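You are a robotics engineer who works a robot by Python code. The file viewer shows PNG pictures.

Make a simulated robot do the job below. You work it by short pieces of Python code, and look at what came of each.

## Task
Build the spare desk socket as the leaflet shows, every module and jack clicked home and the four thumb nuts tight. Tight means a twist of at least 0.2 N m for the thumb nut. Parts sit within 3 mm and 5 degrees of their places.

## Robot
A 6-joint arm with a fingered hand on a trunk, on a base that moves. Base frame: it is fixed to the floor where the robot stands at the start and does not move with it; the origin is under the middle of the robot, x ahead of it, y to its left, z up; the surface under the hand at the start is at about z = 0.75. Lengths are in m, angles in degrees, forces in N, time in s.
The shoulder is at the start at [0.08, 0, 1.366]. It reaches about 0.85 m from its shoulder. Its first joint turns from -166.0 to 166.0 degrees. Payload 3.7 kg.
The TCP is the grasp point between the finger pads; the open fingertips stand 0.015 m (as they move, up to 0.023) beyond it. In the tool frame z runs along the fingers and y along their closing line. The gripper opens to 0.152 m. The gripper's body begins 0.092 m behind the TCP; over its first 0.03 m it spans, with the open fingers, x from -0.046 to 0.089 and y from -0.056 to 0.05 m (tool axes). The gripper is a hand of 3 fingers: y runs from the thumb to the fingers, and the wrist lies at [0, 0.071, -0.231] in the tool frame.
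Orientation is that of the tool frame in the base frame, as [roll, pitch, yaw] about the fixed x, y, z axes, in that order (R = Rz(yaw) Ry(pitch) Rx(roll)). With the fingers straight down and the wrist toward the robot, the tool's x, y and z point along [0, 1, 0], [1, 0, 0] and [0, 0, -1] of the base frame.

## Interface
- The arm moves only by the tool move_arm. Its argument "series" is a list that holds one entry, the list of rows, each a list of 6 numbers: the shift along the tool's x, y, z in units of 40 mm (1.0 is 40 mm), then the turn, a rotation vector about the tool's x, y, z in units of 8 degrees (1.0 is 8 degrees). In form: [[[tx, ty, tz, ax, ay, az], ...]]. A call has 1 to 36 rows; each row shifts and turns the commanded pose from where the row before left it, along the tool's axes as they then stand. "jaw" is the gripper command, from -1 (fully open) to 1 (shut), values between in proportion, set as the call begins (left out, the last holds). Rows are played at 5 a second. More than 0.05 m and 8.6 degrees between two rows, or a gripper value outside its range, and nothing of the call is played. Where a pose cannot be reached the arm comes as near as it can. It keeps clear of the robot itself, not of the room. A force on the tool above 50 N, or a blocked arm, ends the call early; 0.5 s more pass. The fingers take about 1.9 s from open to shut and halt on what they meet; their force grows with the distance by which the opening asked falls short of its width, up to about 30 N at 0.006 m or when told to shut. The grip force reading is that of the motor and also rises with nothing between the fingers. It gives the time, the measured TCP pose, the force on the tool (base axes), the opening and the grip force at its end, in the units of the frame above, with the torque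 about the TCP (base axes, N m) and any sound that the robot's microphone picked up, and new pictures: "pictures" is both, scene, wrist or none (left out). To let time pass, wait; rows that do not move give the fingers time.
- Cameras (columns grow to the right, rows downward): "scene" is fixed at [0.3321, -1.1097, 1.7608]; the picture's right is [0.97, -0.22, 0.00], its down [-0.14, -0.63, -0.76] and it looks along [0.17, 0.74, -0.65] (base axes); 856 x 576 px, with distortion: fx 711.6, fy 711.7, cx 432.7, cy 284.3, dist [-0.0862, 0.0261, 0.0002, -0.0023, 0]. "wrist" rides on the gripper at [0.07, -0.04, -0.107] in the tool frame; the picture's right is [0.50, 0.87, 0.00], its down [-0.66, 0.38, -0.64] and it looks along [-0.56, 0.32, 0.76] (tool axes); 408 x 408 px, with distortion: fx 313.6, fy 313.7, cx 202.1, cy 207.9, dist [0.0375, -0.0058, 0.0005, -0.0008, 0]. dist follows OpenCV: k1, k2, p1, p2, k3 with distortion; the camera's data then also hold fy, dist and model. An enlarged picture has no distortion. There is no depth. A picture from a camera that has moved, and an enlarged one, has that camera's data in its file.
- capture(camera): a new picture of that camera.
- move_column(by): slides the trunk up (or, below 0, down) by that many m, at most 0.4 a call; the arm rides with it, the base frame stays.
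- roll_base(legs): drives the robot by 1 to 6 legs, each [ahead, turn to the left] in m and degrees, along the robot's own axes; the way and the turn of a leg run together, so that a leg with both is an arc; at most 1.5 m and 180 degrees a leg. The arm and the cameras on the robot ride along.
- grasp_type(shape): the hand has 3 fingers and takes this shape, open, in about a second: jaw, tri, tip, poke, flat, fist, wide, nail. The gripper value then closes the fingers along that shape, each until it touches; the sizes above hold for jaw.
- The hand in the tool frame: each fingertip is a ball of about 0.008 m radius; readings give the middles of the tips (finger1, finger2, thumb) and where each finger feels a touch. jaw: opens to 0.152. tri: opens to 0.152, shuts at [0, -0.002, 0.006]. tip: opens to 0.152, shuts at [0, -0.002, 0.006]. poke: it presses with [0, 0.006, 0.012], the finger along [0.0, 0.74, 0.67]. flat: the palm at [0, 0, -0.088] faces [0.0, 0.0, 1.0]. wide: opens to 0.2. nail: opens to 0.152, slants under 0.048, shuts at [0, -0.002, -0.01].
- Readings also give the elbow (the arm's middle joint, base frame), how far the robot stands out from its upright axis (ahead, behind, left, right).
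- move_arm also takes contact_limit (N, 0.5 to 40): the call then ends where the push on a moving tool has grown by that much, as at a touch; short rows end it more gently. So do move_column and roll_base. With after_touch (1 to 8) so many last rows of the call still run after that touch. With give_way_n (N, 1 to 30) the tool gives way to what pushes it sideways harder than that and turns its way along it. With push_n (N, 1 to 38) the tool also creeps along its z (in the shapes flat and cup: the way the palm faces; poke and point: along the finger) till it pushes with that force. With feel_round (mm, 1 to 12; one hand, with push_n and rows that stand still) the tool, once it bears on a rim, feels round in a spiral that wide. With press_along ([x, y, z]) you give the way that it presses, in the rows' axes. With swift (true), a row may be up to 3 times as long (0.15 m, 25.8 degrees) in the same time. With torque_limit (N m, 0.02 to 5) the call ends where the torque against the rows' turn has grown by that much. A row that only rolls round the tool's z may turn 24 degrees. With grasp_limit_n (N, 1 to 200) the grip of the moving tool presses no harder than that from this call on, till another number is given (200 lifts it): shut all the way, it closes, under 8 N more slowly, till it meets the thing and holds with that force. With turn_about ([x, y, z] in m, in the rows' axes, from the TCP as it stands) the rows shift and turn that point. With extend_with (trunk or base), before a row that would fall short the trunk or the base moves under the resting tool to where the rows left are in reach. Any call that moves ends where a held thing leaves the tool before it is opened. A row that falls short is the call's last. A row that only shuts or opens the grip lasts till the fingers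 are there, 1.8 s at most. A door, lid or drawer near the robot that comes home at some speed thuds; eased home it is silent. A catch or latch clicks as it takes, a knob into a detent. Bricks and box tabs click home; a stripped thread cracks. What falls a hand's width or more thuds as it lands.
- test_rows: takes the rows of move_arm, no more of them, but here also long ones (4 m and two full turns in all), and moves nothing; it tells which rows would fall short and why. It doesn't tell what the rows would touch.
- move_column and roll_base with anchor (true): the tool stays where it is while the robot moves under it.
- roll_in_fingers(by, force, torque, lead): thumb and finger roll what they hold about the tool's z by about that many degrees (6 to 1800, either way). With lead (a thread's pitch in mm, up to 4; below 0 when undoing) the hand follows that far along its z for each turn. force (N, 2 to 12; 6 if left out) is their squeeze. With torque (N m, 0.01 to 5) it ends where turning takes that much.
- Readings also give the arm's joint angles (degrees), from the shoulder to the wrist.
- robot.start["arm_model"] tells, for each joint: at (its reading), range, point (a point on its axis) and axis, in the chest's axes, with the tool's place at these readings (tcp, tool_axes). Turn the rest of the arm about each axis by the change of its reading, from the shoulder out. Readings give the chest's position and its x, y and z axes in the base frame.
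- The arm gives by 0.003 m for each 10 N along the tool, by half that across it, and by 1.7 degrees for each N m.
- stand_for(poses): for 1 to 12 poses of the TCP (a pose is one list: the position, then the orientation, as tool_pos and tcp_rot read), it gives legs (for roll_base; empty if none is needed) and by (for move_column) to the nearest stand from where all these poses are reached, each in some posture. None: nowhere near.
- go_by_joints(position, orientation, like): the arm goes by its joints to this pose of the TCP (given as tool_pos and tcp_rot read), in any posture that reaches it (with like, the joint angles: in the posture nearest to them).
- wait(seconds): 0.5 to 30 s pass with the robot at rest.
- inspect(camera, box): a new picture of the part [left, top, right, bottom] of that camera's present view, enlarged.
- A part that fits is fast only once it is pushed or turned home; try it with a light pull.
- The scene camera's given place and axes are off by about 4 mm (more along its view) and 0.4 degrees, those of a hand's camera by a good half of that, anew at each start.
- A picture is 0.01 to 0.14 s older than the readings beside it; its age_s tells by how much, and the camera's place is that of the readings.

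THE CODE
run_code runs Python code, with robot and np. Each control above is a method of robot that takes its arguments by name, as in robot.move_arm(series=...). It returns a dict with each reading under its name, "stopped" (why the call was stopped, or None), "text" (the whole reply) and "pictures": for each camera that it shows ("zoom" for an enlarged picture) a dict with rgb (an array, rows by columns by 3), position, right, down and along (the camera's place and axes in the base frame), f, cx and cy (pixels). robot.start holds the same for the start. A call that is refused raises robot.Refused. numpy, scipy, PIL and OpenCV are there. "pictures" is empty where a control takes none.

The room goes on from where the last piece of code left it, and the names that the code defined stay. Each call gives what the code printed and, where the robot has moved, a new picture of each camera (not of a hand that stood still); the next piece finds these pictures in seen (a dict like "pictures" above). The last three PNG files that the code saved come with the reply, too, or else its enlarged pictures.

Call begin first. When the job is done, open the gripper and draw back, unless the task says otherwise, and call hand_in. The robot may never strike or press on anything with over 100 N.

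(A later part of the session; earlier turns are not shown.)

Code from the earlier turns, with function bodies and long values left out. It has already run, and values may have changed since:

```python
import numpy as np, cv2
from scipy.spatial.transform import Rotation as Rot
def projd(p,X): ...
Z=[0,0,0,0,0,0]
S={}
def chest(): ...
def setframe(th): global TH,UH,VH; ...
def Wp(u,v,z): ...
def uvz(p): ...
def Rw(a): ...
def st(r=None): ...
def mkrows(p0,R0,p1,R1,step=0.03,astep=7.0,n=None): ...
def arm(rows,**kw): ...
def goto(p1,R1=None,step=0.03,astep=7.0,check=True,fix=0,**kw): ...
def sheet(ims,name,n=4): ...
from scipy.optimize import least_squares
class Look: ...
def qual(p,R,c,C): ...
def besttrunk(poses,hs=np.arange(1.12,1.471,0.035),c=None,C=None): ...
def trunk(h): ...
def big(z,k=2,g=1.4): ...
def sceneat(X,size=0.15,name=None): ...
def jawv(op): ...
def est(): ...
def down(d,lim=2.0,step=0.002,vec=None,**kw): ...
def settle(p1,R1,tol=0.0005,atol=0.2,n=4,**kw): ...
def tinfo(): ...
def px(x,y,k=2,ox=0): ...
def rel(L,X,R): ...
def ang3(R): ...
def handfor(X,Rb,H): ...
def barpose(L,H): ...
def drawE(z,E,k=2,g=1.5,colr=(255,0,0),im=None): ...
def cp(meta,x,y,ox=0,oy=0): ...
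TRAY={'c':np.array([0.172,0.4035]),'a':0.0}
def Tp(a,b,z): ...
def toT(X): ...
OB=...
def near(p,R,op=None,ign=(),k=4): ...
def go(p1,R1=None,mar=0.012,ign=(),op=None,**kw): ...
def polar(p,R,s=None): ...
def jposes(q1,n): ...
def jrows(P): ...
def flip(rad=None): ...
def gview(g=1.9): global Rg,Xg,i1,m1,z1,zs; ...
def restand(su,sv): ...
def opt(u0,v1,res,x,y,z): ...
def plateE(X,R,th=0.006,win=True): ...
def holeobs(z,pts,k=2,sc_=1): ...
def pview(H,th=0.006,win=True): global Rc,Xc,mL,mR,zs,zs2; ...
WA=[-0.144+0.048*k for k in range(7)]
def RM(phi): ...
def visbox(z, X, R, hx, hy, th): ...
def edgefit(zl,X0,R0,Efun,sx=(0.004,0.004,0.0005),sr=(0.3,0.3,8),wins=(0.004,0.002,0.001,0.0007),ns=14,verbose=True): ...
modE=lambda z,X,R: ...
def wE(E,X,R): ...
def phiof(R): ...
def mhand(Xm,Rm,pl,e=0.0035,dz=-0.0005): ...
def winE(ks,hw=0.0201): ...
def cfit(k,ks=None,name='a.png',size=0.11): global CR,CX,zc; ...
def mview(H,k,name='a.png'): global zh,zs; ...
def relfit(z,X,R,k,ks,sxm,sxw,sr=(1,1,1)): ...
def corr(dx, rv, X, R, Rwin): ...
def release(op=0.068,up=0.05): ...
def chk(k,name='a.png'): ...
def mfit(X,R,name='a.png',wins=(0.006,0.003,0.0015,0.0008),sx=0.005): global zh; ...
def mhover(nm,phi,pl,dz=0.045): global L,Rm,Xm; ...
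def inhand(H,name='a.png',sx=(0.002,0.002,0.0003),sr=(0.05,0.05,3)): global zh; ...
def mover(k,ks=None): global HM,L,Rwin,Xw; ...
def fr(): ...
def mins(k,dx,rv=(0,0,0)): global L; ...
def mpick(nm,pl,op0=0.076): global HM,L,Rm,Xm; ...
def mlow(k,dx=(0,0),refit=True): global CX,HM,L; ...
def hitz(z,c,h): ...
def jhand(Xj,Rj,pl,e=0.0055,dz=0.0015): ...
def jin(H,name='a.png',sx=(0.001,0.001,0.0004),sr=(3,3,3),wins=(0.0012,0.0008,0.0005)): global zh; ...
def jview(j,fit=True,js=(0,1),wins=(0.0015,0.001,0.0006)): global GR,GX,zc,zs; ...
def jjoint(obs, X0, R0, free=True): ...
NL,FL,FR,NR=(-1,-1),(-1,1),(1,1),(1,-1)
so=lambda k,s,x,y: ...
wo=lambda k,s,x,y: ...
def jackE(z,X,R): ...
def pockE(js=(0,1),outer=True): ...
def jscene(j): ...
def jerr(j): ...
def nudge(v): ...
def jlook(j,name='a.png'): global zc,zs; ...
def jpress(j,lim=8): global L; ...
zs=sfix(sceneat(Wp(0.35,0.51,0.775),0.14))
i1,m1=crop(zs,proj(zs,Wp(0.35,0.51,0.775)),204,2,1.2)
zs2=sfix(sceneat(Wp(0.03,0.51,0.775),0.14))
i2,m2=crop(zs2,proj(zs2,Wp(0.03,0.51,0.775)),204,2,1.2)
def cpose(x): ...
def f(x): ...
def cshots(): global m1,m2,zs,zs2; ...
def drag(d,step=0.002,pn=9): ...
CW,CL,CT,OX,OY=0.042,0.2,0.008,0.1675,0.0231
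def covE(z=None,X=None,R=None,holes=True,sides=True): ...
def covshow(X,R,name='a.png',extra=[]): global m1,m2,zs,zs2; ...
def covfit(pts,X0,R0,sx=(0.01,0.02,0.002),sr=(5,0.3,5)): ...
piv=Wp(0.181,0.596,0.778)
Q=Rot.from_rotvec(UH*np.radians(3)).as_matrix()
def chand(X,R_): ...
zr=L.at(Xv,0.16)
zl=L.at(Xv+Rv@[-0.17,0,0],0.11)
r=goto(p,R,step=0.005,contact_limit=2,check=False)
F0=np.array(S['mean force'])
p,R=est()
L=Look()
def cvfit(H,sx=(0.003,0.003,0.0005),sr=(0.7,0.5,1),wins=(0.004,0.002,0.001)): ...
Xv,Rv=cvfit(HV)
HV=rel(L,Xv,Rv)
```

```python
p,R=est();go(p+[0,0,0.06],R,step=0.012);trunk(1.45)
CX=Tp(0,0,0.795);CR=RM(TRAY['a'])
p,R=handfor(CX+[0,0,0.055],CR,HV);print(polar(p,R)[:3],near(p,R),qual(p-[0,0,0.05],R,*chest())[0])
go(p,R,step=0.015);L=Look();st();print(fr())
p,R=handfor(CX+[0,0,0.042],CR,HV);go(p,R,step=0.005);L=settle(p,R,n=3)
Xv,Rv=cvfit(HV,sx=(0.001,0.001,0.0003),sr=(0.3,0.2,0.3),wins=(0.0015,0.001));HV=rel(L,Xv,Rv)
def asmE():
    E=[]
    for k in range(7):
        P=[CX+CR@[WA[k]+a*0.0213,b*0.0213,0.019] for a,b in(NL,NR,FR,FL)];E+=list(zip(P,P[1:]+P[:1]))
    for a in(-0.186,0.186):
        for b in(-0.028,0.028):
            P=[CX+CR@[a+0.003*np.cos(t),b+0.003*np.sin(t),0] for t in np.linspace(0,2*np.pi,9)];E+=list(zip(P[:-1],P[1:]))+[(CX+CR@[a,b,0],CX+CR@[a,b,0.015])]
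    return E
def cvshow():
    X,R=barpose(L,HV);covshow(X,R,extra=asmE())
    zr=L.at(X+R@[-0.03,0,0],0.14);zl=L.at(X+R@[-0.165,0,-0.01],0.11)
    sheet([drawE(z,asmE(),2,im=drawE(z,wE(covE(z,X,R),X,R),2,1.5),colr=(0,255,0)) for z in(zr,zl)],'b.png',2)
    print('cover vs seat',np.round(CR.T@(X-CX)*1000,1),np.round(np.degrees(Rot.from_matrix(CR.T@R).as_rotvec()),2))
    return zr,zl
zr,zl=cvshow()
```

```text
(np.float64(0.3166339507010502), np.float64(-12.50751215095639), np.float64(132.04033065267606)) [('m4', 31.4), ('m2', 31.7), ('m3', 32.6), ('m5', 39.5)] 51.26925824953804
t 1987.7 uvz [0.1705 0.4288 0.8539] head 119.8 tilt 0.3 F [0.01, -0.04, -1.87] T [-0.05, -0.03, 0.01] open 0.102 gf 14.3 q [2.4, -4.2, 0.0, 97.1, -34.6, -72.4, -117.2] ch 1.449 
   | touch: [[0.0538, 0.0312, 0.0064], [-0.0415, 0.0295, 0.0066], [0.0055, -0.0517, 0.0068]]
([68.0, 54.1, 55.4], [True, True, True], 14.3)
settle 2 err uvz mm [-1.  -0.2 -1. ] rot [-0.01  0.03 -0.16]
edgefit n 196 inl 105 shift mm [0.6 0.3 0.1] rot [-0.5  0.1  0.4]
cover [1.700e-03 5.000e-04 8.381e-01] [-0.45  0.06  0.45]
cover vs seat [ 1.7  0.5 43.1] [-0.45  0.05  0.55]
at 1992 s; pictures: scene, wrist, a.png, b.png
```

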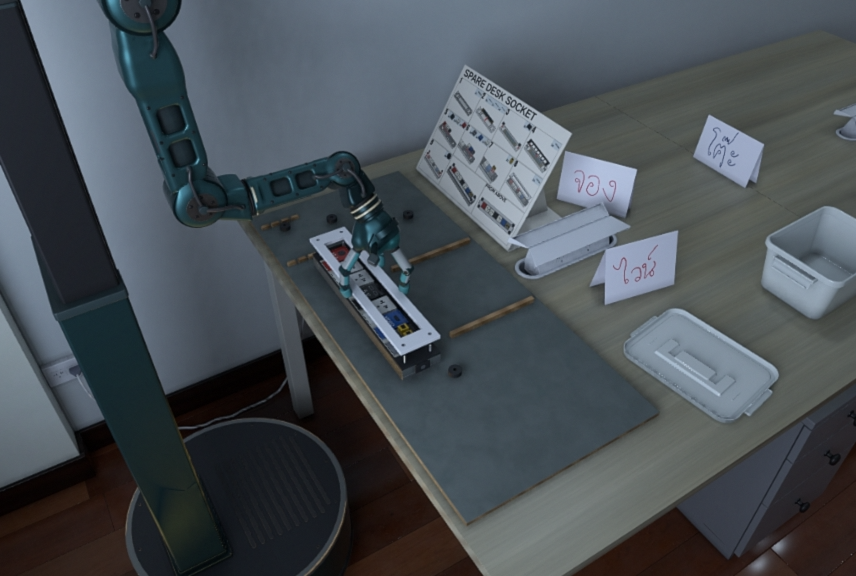

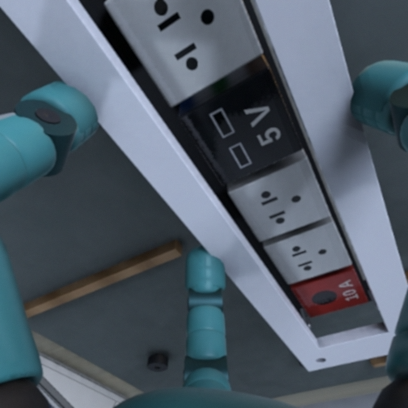

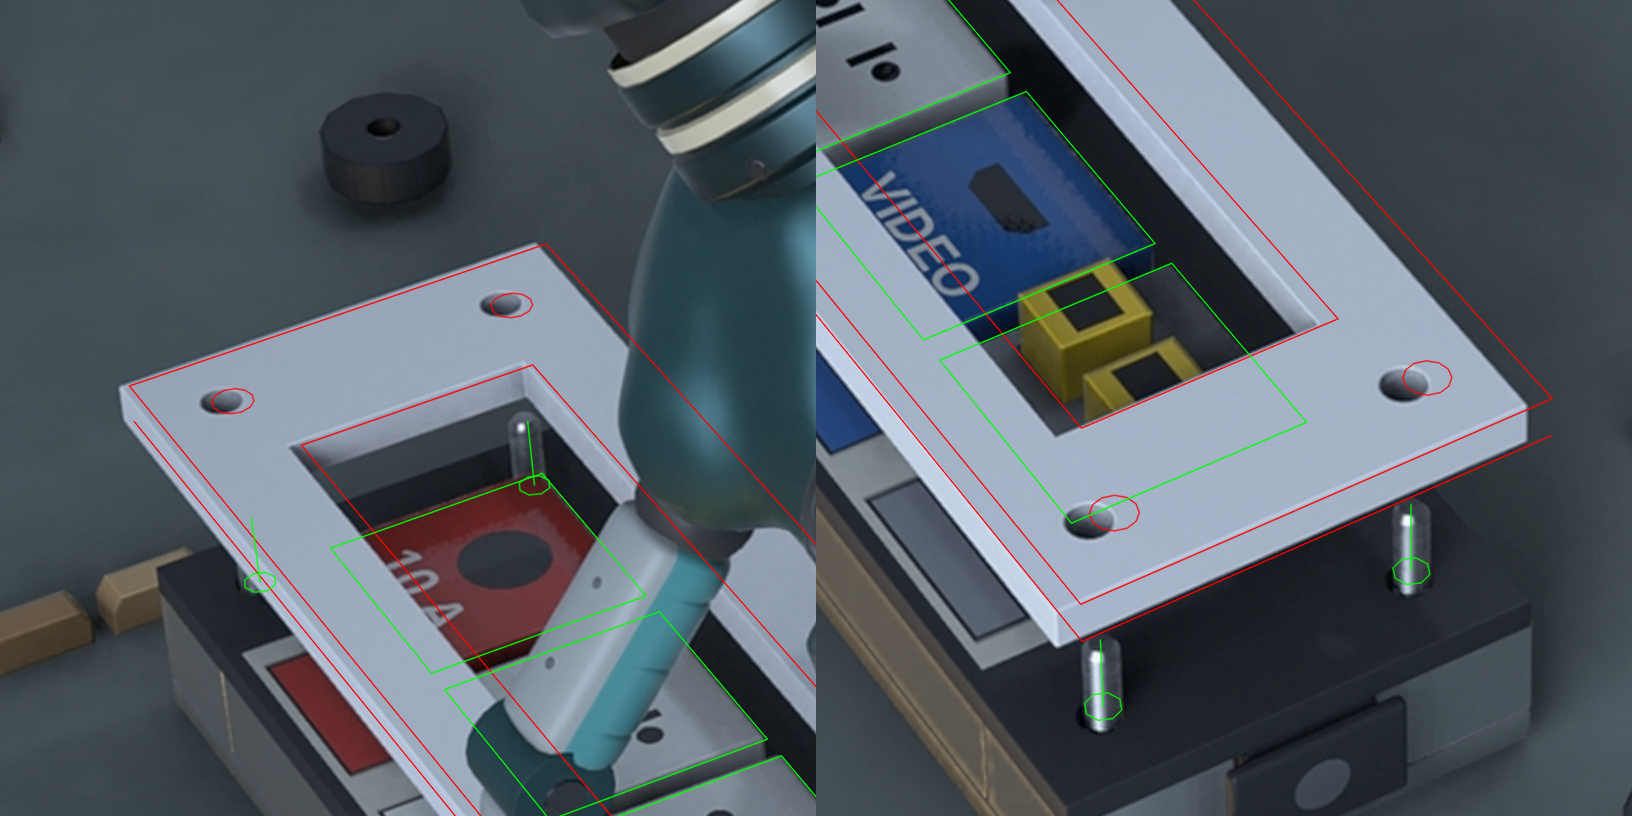

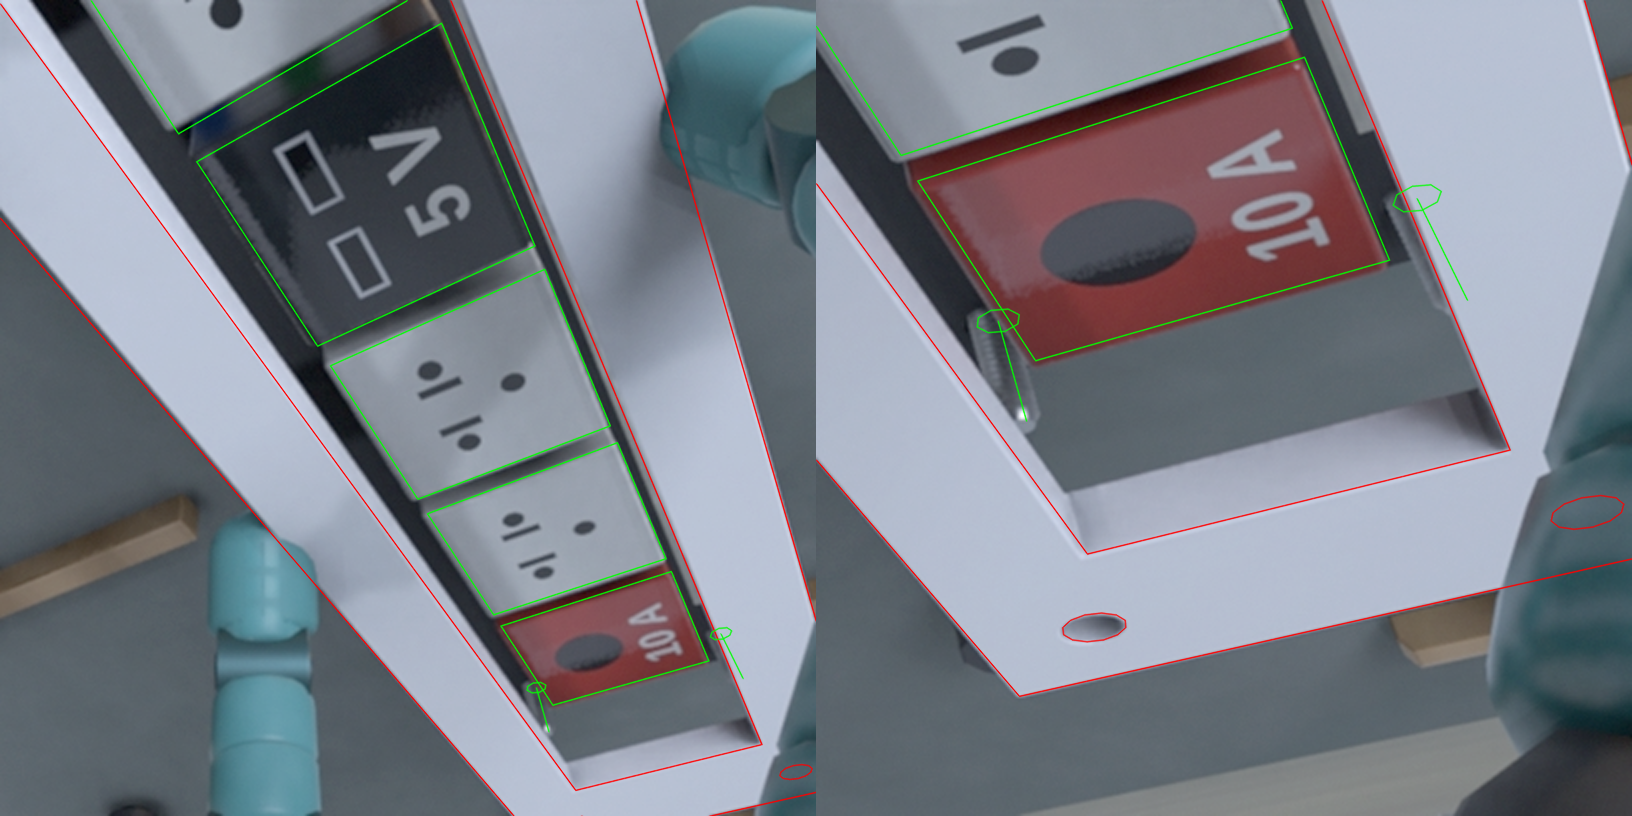

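```python
def cjoint(pts,X0,R0):
    def P_(k,a,b): return {'h':[a*0.186,b*0.028,0],'c':[a*CL,b*CW,0],'b':[a*CL,b*CW,-CT],'o':[a*OX,b*OY,0],'ob':[a*OX,b*OY,-CT],'s':[a*0.186,b*0.028,0.015],'k':[a*0.2,b*0.042,0]}[k]
    def f(x):
        X=X0+CR@x[:3];R=R0@Rot.from_rotvec(x[3:6]).as_matrix();G=CX+CR@x[6:9];GR_=CR@Rot.from_euler('z',x[9]).as_matrix();r=[]
        for side,k,(a,b),x_,y_ in pts:
            if isinstance(k,int):P=G+GR_@[WA[k]+a*0.0212+x[14],b*0.0212+x[15],0.019]
            elif k=='s':P=G+GR_@(np.array(P_(k,a,b))+[0,0,x[13]])
            elif k=='k':P=G+GR_@(np.array(P_(k,a,b))+[x[14],x[15],0])
            else:P=X+R@P_(k,a,b)
            z,c_={'L':(zs2,cp(m2,x_,y_)),'R':(zs,cp(m1,x_,y_,816)),'l':(zl,px(x_,y_,2,816)),'r':(zr,px(x_,y_))}[side]
            if side in'LR':P=P+x[10:13]
            r+=list((projd(z,P)-c_)/z['f']*np.linalg.norm(P-z['position'])/(0.0006 if isinstance(k,int) else 0.0003))
        return np.r_[r,x[:3]/0.003,x[3:6]/np.radians(1),x[6:9]/[0.002,0.002,0.001],x[9]/np.radians(0.4),x[10:13]/0.0015,x[13]/0.001,x[14:16]/0.0006]
    s=least_squares(f,np.zeros(16),x_scale=1e-3);x=s.x
    X=X0+CR@x[:3];R=R0@Rot.from_rotvec(x[3:6]).as_matrix();G=CX+CR@x[6:9];GR_=CR@Rot.from_euler('z',x[9]).as_matrix()
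    print('rms',np.sqrt(np.mean(s.fun[:-16]**2)).round(2),'tray',np.round(x[6:9]*1000,1),round(np.degrees(x[9]),2),'scene',np.round(uvz(x[10:13])*1000,1),'stud h, carrier shift',np.round(x[13:]*1000,1))
    for a in(-1,1):print(' end',a,np.round(GR_.T@(X+R@[a*0.186,0,0]-G-GR_@[a*0.186,0,0])*1000,1))
    print(' rot',np.round(np.degrees(Rot.from_matrix(GR_.T@R).as_rotvec()),2));return X,R,G,GR_,x
pts=[('L','h',NL,220,402),('L','h',FL,500,304),('L','c',FL,535,242),('L','c',NL,119,387),('L','o',NL,288,447),('L','s',FL,525,420),('L','k',NL,158,568),
('R','h',NR,1089,521),('R','h',FR,1403,385),('R','c',NR,1055,612),('R','c',FR,1527,406),('R','b',NR,1057,648),('R','o',NR,1055,436),('R','s',NR,1100,645),('R','s',FR,1412,510),('R','k',FR,1531,603),
('l','h',FL,1096,626),('l','c',FL,1020,697),('l','o',FL,1084,556),('l','o',NL,1511,451),('l','s',FL,1022,420),('l',0,FL,1032,366),('l',0,NL,1386,266),('r',4,FL,172,133),('r',2,FR,326,366),('r',2,NR,541,270)]
X,R=barpose(L,HV);X2,R2,G,GR_,x=cjoint(pts,X,R)
```

```text
rms 0.83 tray [1.1 0.5 0.7] -0.05 scene [ 1.6 -2.   1.1] stud h, carrier shift [ 0.1 -0.1 -0.1]
 end -1 [-1.8 -1.7 41.6]
 end 1 [-1.8  0.1 40.8]
 rot [-0.09  0.12  0.28]
at 1992 s; pictures: none, as the robot has not moved
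```

```python
CX,CR=G-GR_@[0.0005,0,0],GR_;HV=rel(L,X2+GR_@[0.0006,0,0.0005],R2)
p,R=handfor(CX+[0,0,0.031],CR,HV);r=goto(p,R,step=0.003,check=False,contact_limit=1.5);assert not r['stopped'];L=settle(p,R,tol=0.0004,n=4,contact_limit=1.5);st();F0=np.array(S['mean force'])
Rr=est()[1];r=arm([list(Rr.T@(np.array([0,0,-0.001]))/0.04)+[0,0,0] for i in range(6)],contact_limit=1.2);L=Look();st();print(np.array(S['mean force'])-F0)
zr,zl=cvshow()
```

```text
settle 3 err uvz mm [ 0.6  0.9 -0.1] rot [-0.39  0.21 -0.3 ]
t 1998.2 uvz [0.17   0.4284 0.8296] head 119.6 tilt 0.8 F [0.26, -0.31, -1.83] T [-0.03, -0.02, 0.0] open 0.0995 gf 11.5 q [1.8, -3.9, 0.0, 91.6, -36.6, -68.1, -113.2] ch 1.449 
   | touch: [[0.0544, 0.0315, 0.0054], [-0.0408, 0.0288, 0.0063], [0.005, -0.0517, 0.006]]
t 2000.4 uvz [0.1712 0.4306 0.8242] head 119.6 tilt 0.8 F [-0.17, 0.35, -1.63] T [-0.01, -0.03, -0.01] open 0.1024 gf 9.8 q [1.8, -3.6, 0.0, 90.0, -36.9, -67.1, -112.4] ch 1.449 
   | touch: [[0.0538, 0.0313, 0.0055], [-0.0414, 0.0309, 0.0068], [0.0051, -0.0532, 0.0061]]
[-0.43  0.66  0.2 ]
cover vs seat [ 0.2  0.2 25.5] [ 0.39 -0.2   0.3 ]
at 2000 s; pictures: scene, wrist, a.png, b.png
```

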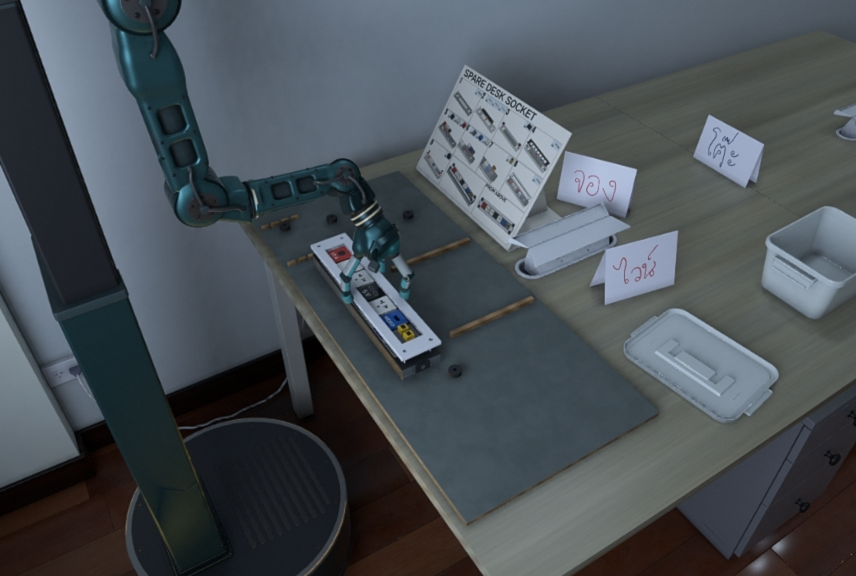

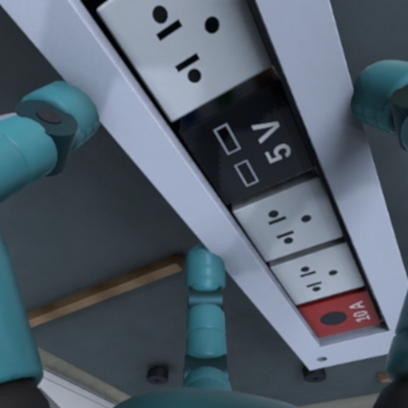

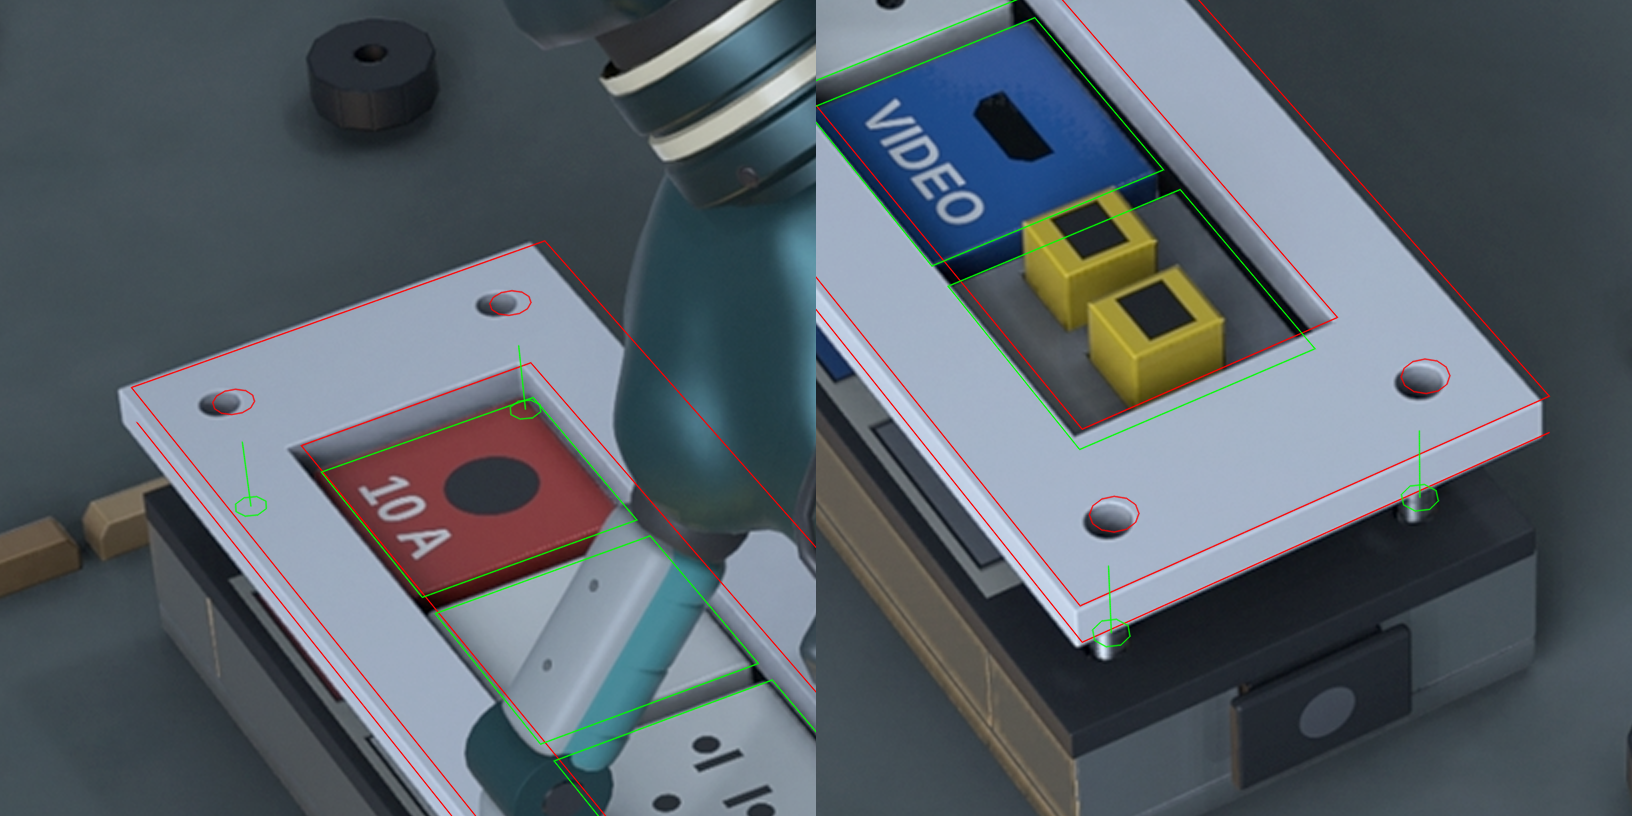

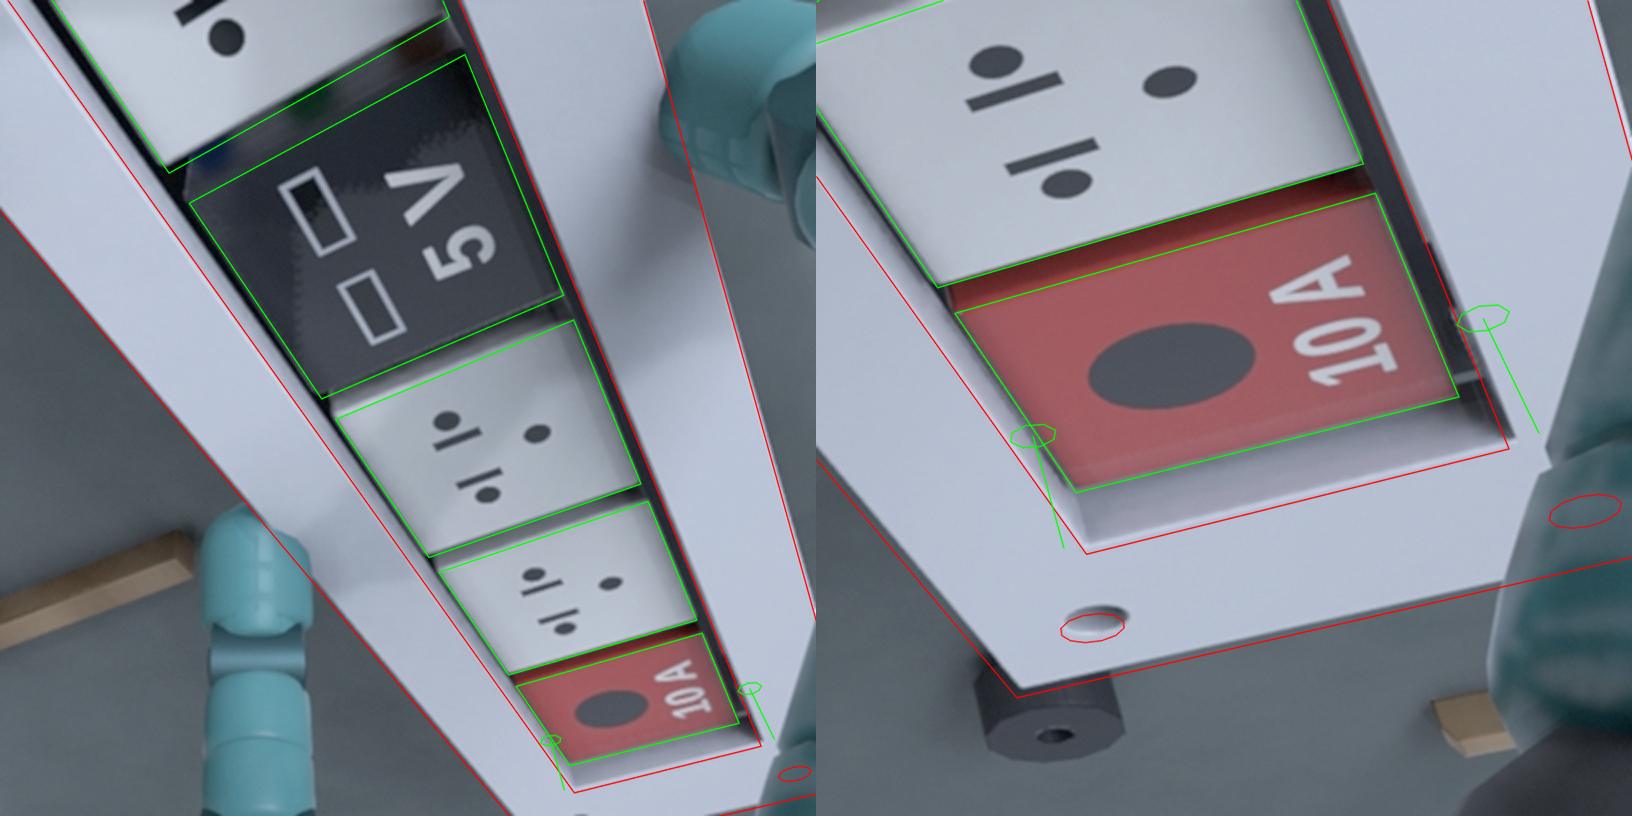

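```python
import inspect as _i
print(st())
```

```text
t 2000.4 uvz [0.1712 0.4306 0.8242] head 119.6 tilt 0.8 F [-0.17, 0.35, -1.63] T [-0.01, -0.03, -0.01] open 0.1024 gf 9.8 q [1.8, -3.6, 0.0, 90.0, -36.9, -67.1, -112.4] ch 1.449 
   | touch: [[0.0538, 0.0313, 0.0055], [-0.0414, 0.0309, 0.0068], [0.0051, -0.0532, 0.0061]]
None
at 2000 s; pictures: none, as the robot has not moved
```

```python
L=Look();zr,zl=cvshow()
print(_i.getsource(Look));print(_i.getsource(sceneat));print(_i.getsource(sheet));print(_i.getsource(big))
```

```text
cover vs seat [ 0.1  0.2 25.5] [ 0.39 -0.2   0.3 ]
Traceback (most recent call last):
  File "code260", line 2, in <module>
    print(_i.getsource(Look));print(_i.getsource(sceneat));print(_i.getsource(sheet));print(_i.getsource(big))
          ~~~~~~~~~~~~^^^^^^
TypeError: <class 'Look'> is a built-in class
at 2001 s; pictures: scene, wrist, a.png, b.png
```

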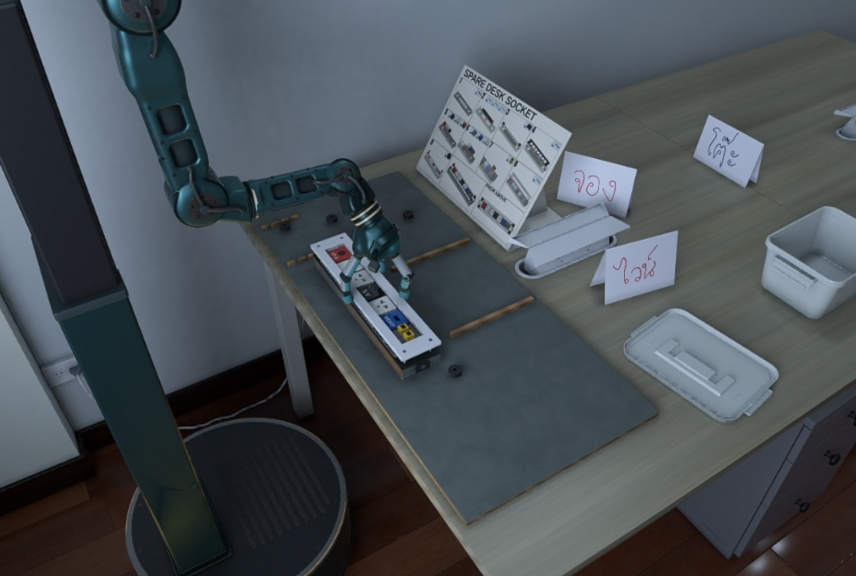

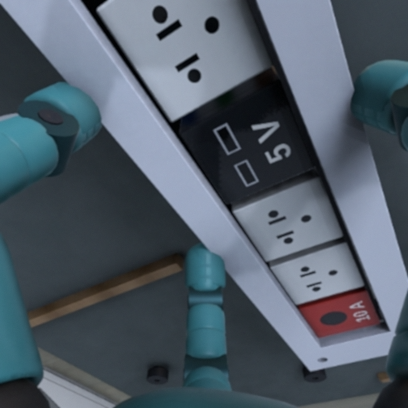

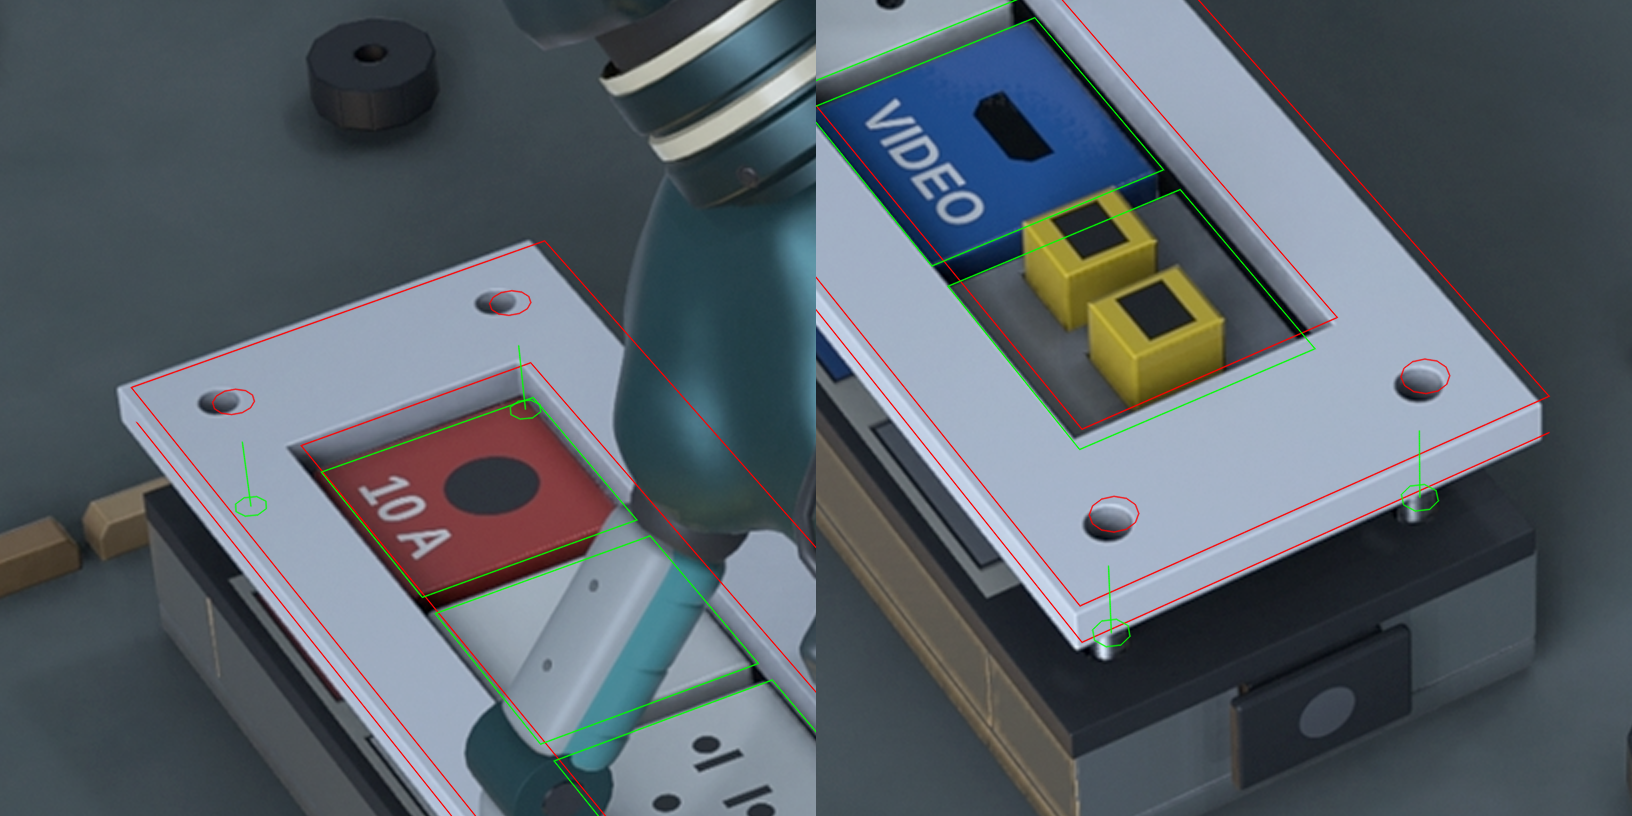

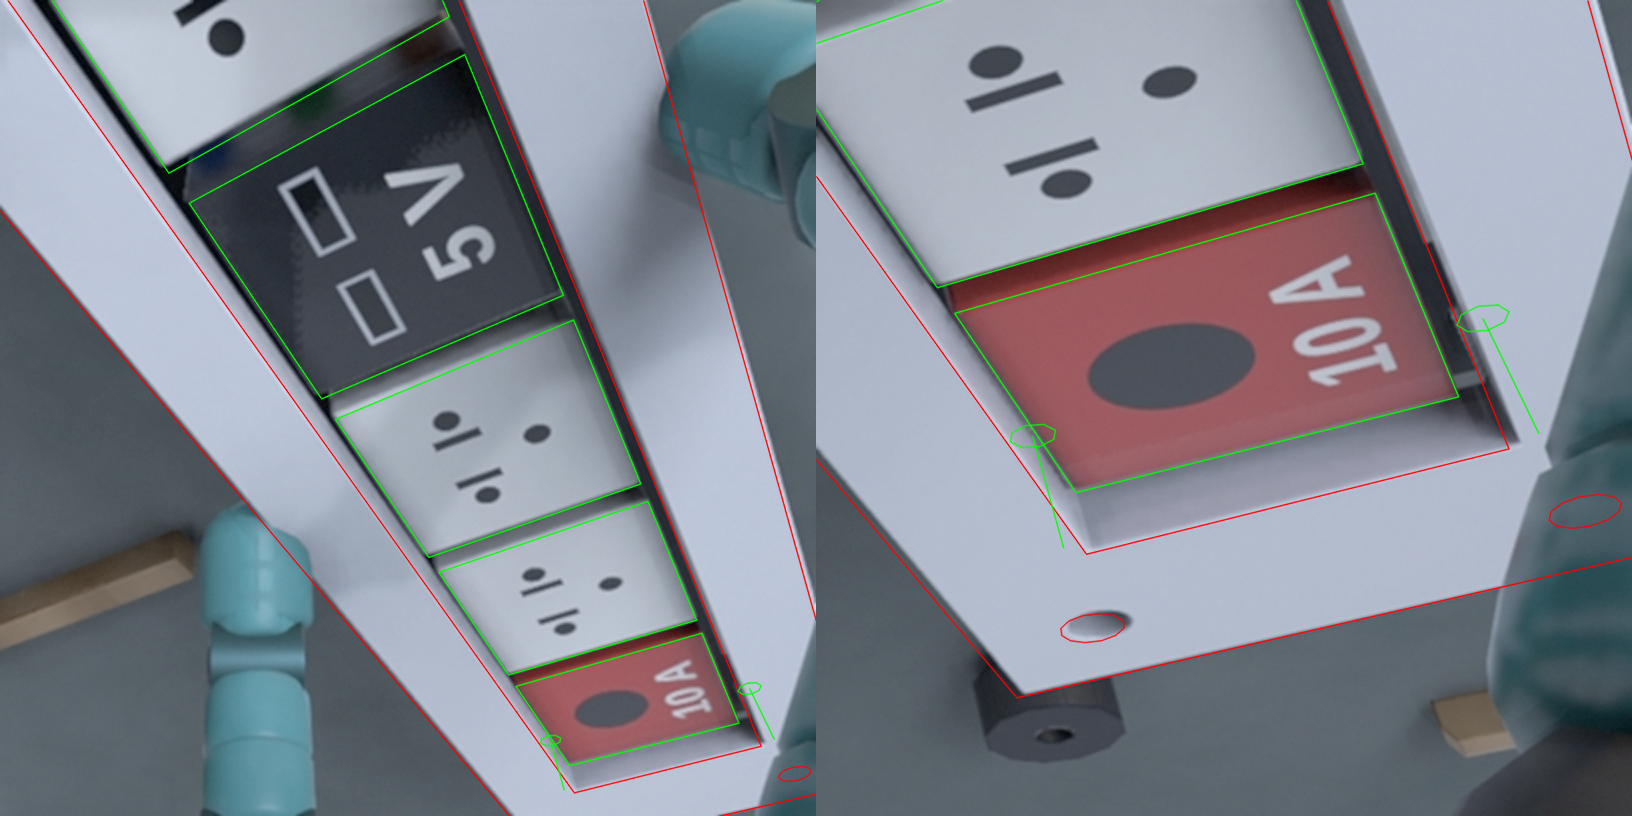

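```python
def nudge2(v,rv,lim=2):
    Rr=est()[1];return arm([list(Rr.T@np.asarray(v)/0.04)+list(Rr.T@np.asarray(rv)/8.0),Z,Z],contact_limit=lim)
nudge2(Wp(0.0002,0.0005,0),[0,0,-0.35]);st()
L=Look();zr,zl=cvshow()
```

```text
t 2002.0 uvz [0.1696 0.429  0.8245] head 119.2 tilt 0.8 F [-0.21, -0.07, -1.68] T [0.03, -0.05, -0.01] open 0.0994 gf 8.3 q [1.7, -3.5, 0.0, 89.8, -37.1, -67.3, -111.7] ch 1.449 
   | touch: [[0.0549, 0.0316, 0.0068], [-0.0416, 0.0292, 0.0064], [0.0036, -0.0511, 0.0066]]
cover vs seat [-1.  -0.  24.9] [ 0.38 -0.22 -0.17]
at 2003 s; pictures: scene, wrist, a.png, b.png
```

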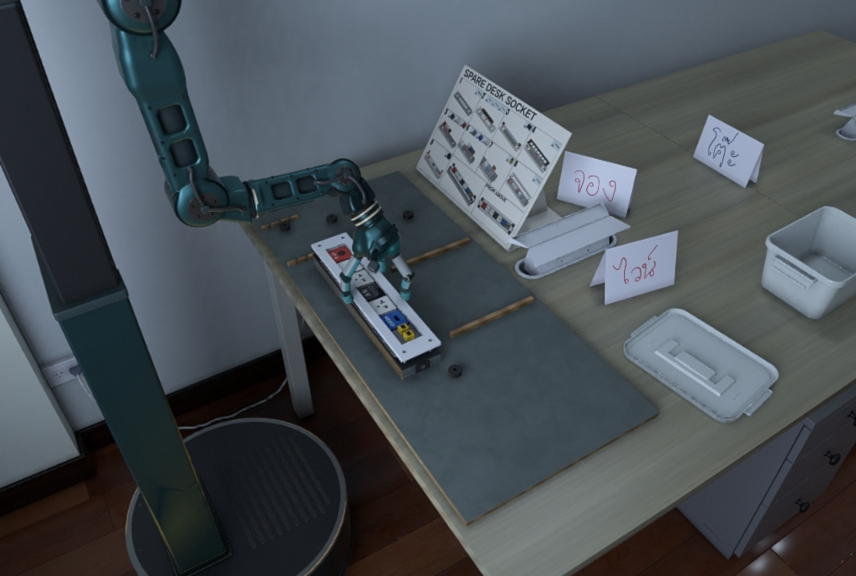

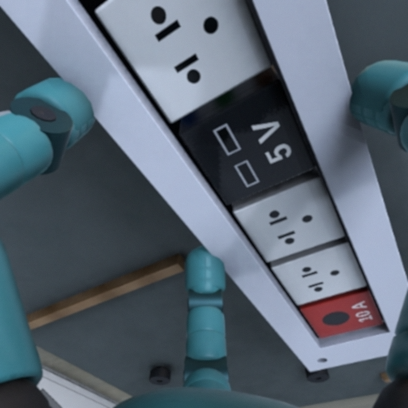

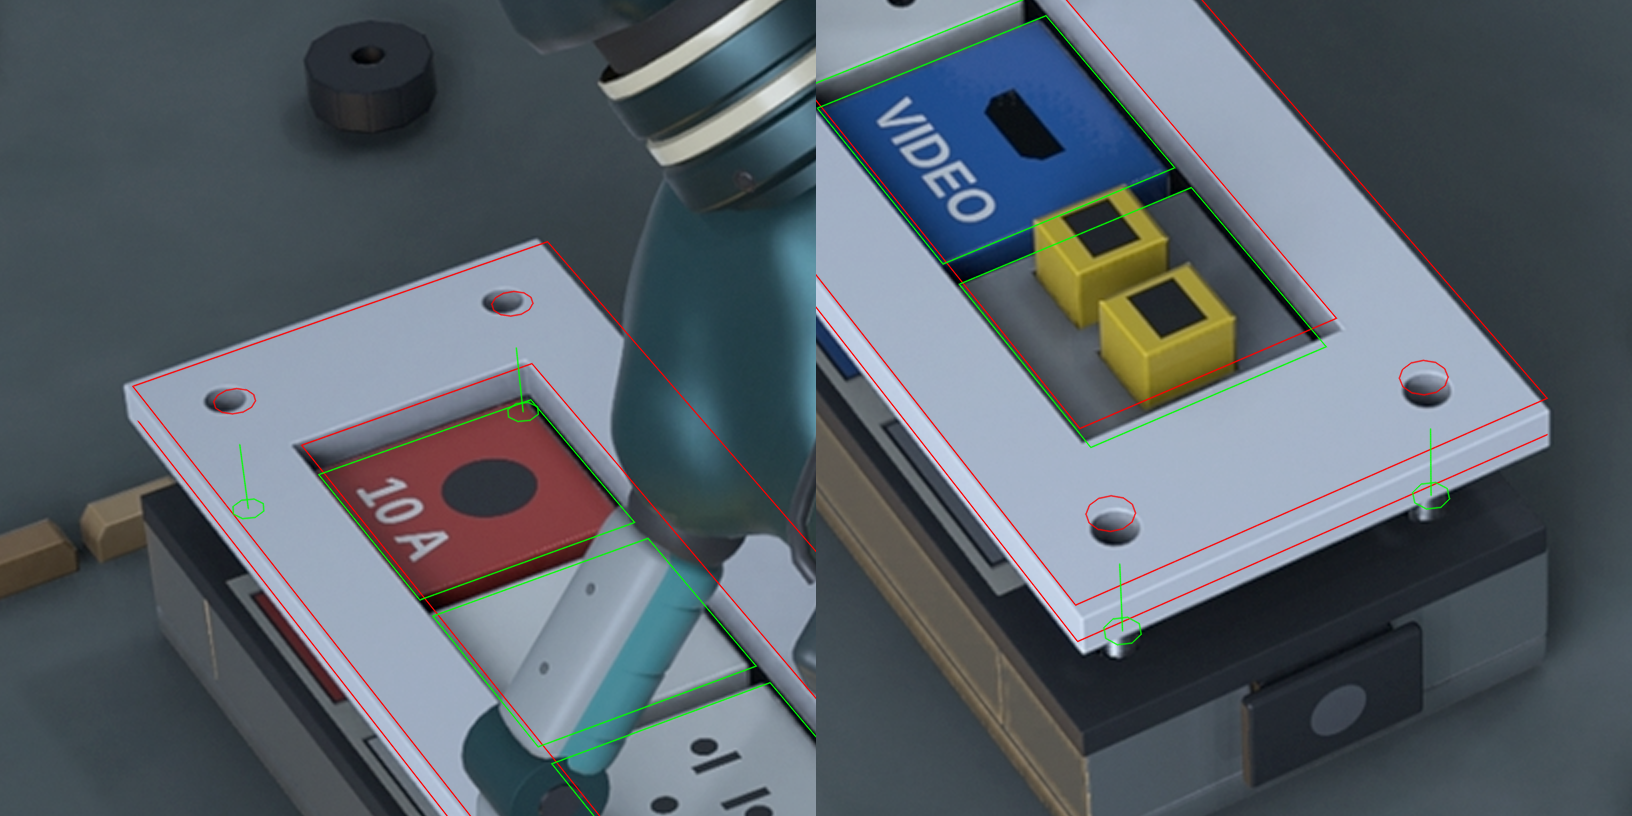

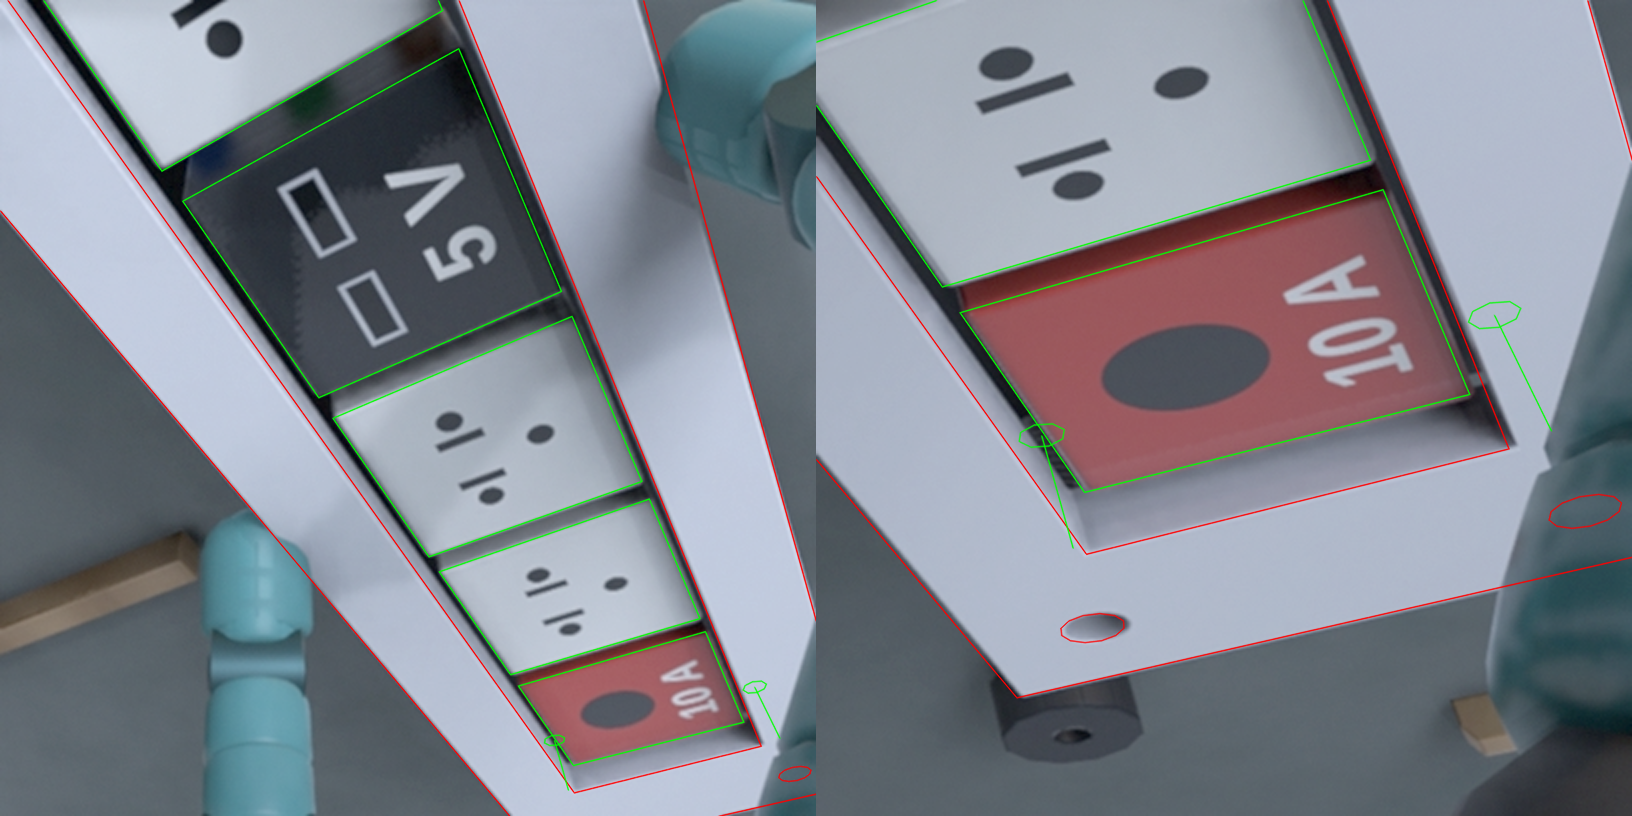

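```python
r=down(0.009,lim=1.5,step=0.001);st()
L=Look();zr,zl=cvshow()
```

```text
t 2004.8 uvz [0.172  0.4307 0.8152] head 119.2 tilt 0.8 F [0.1, -0.6, -2.6] T [0.06, -0.03, 0.02] open 0.1021 gf 12.3 q [2.0, -3.2, 0.0, 87.3, -37.6, -65.5, -110.6] ch 1.449 
   | touch: [[0.0538, 0.0313, 0.0058], [-0.0408, 0.0287, 0.0068], [0.0039, -0.0514, 0.0058]]
cover vs seat [ 0.9  0.6 16.3] [ 0.37 -0.24 -0.2 ]
at 2005 s; pictures: scene, wrist, a.png, b.png
```

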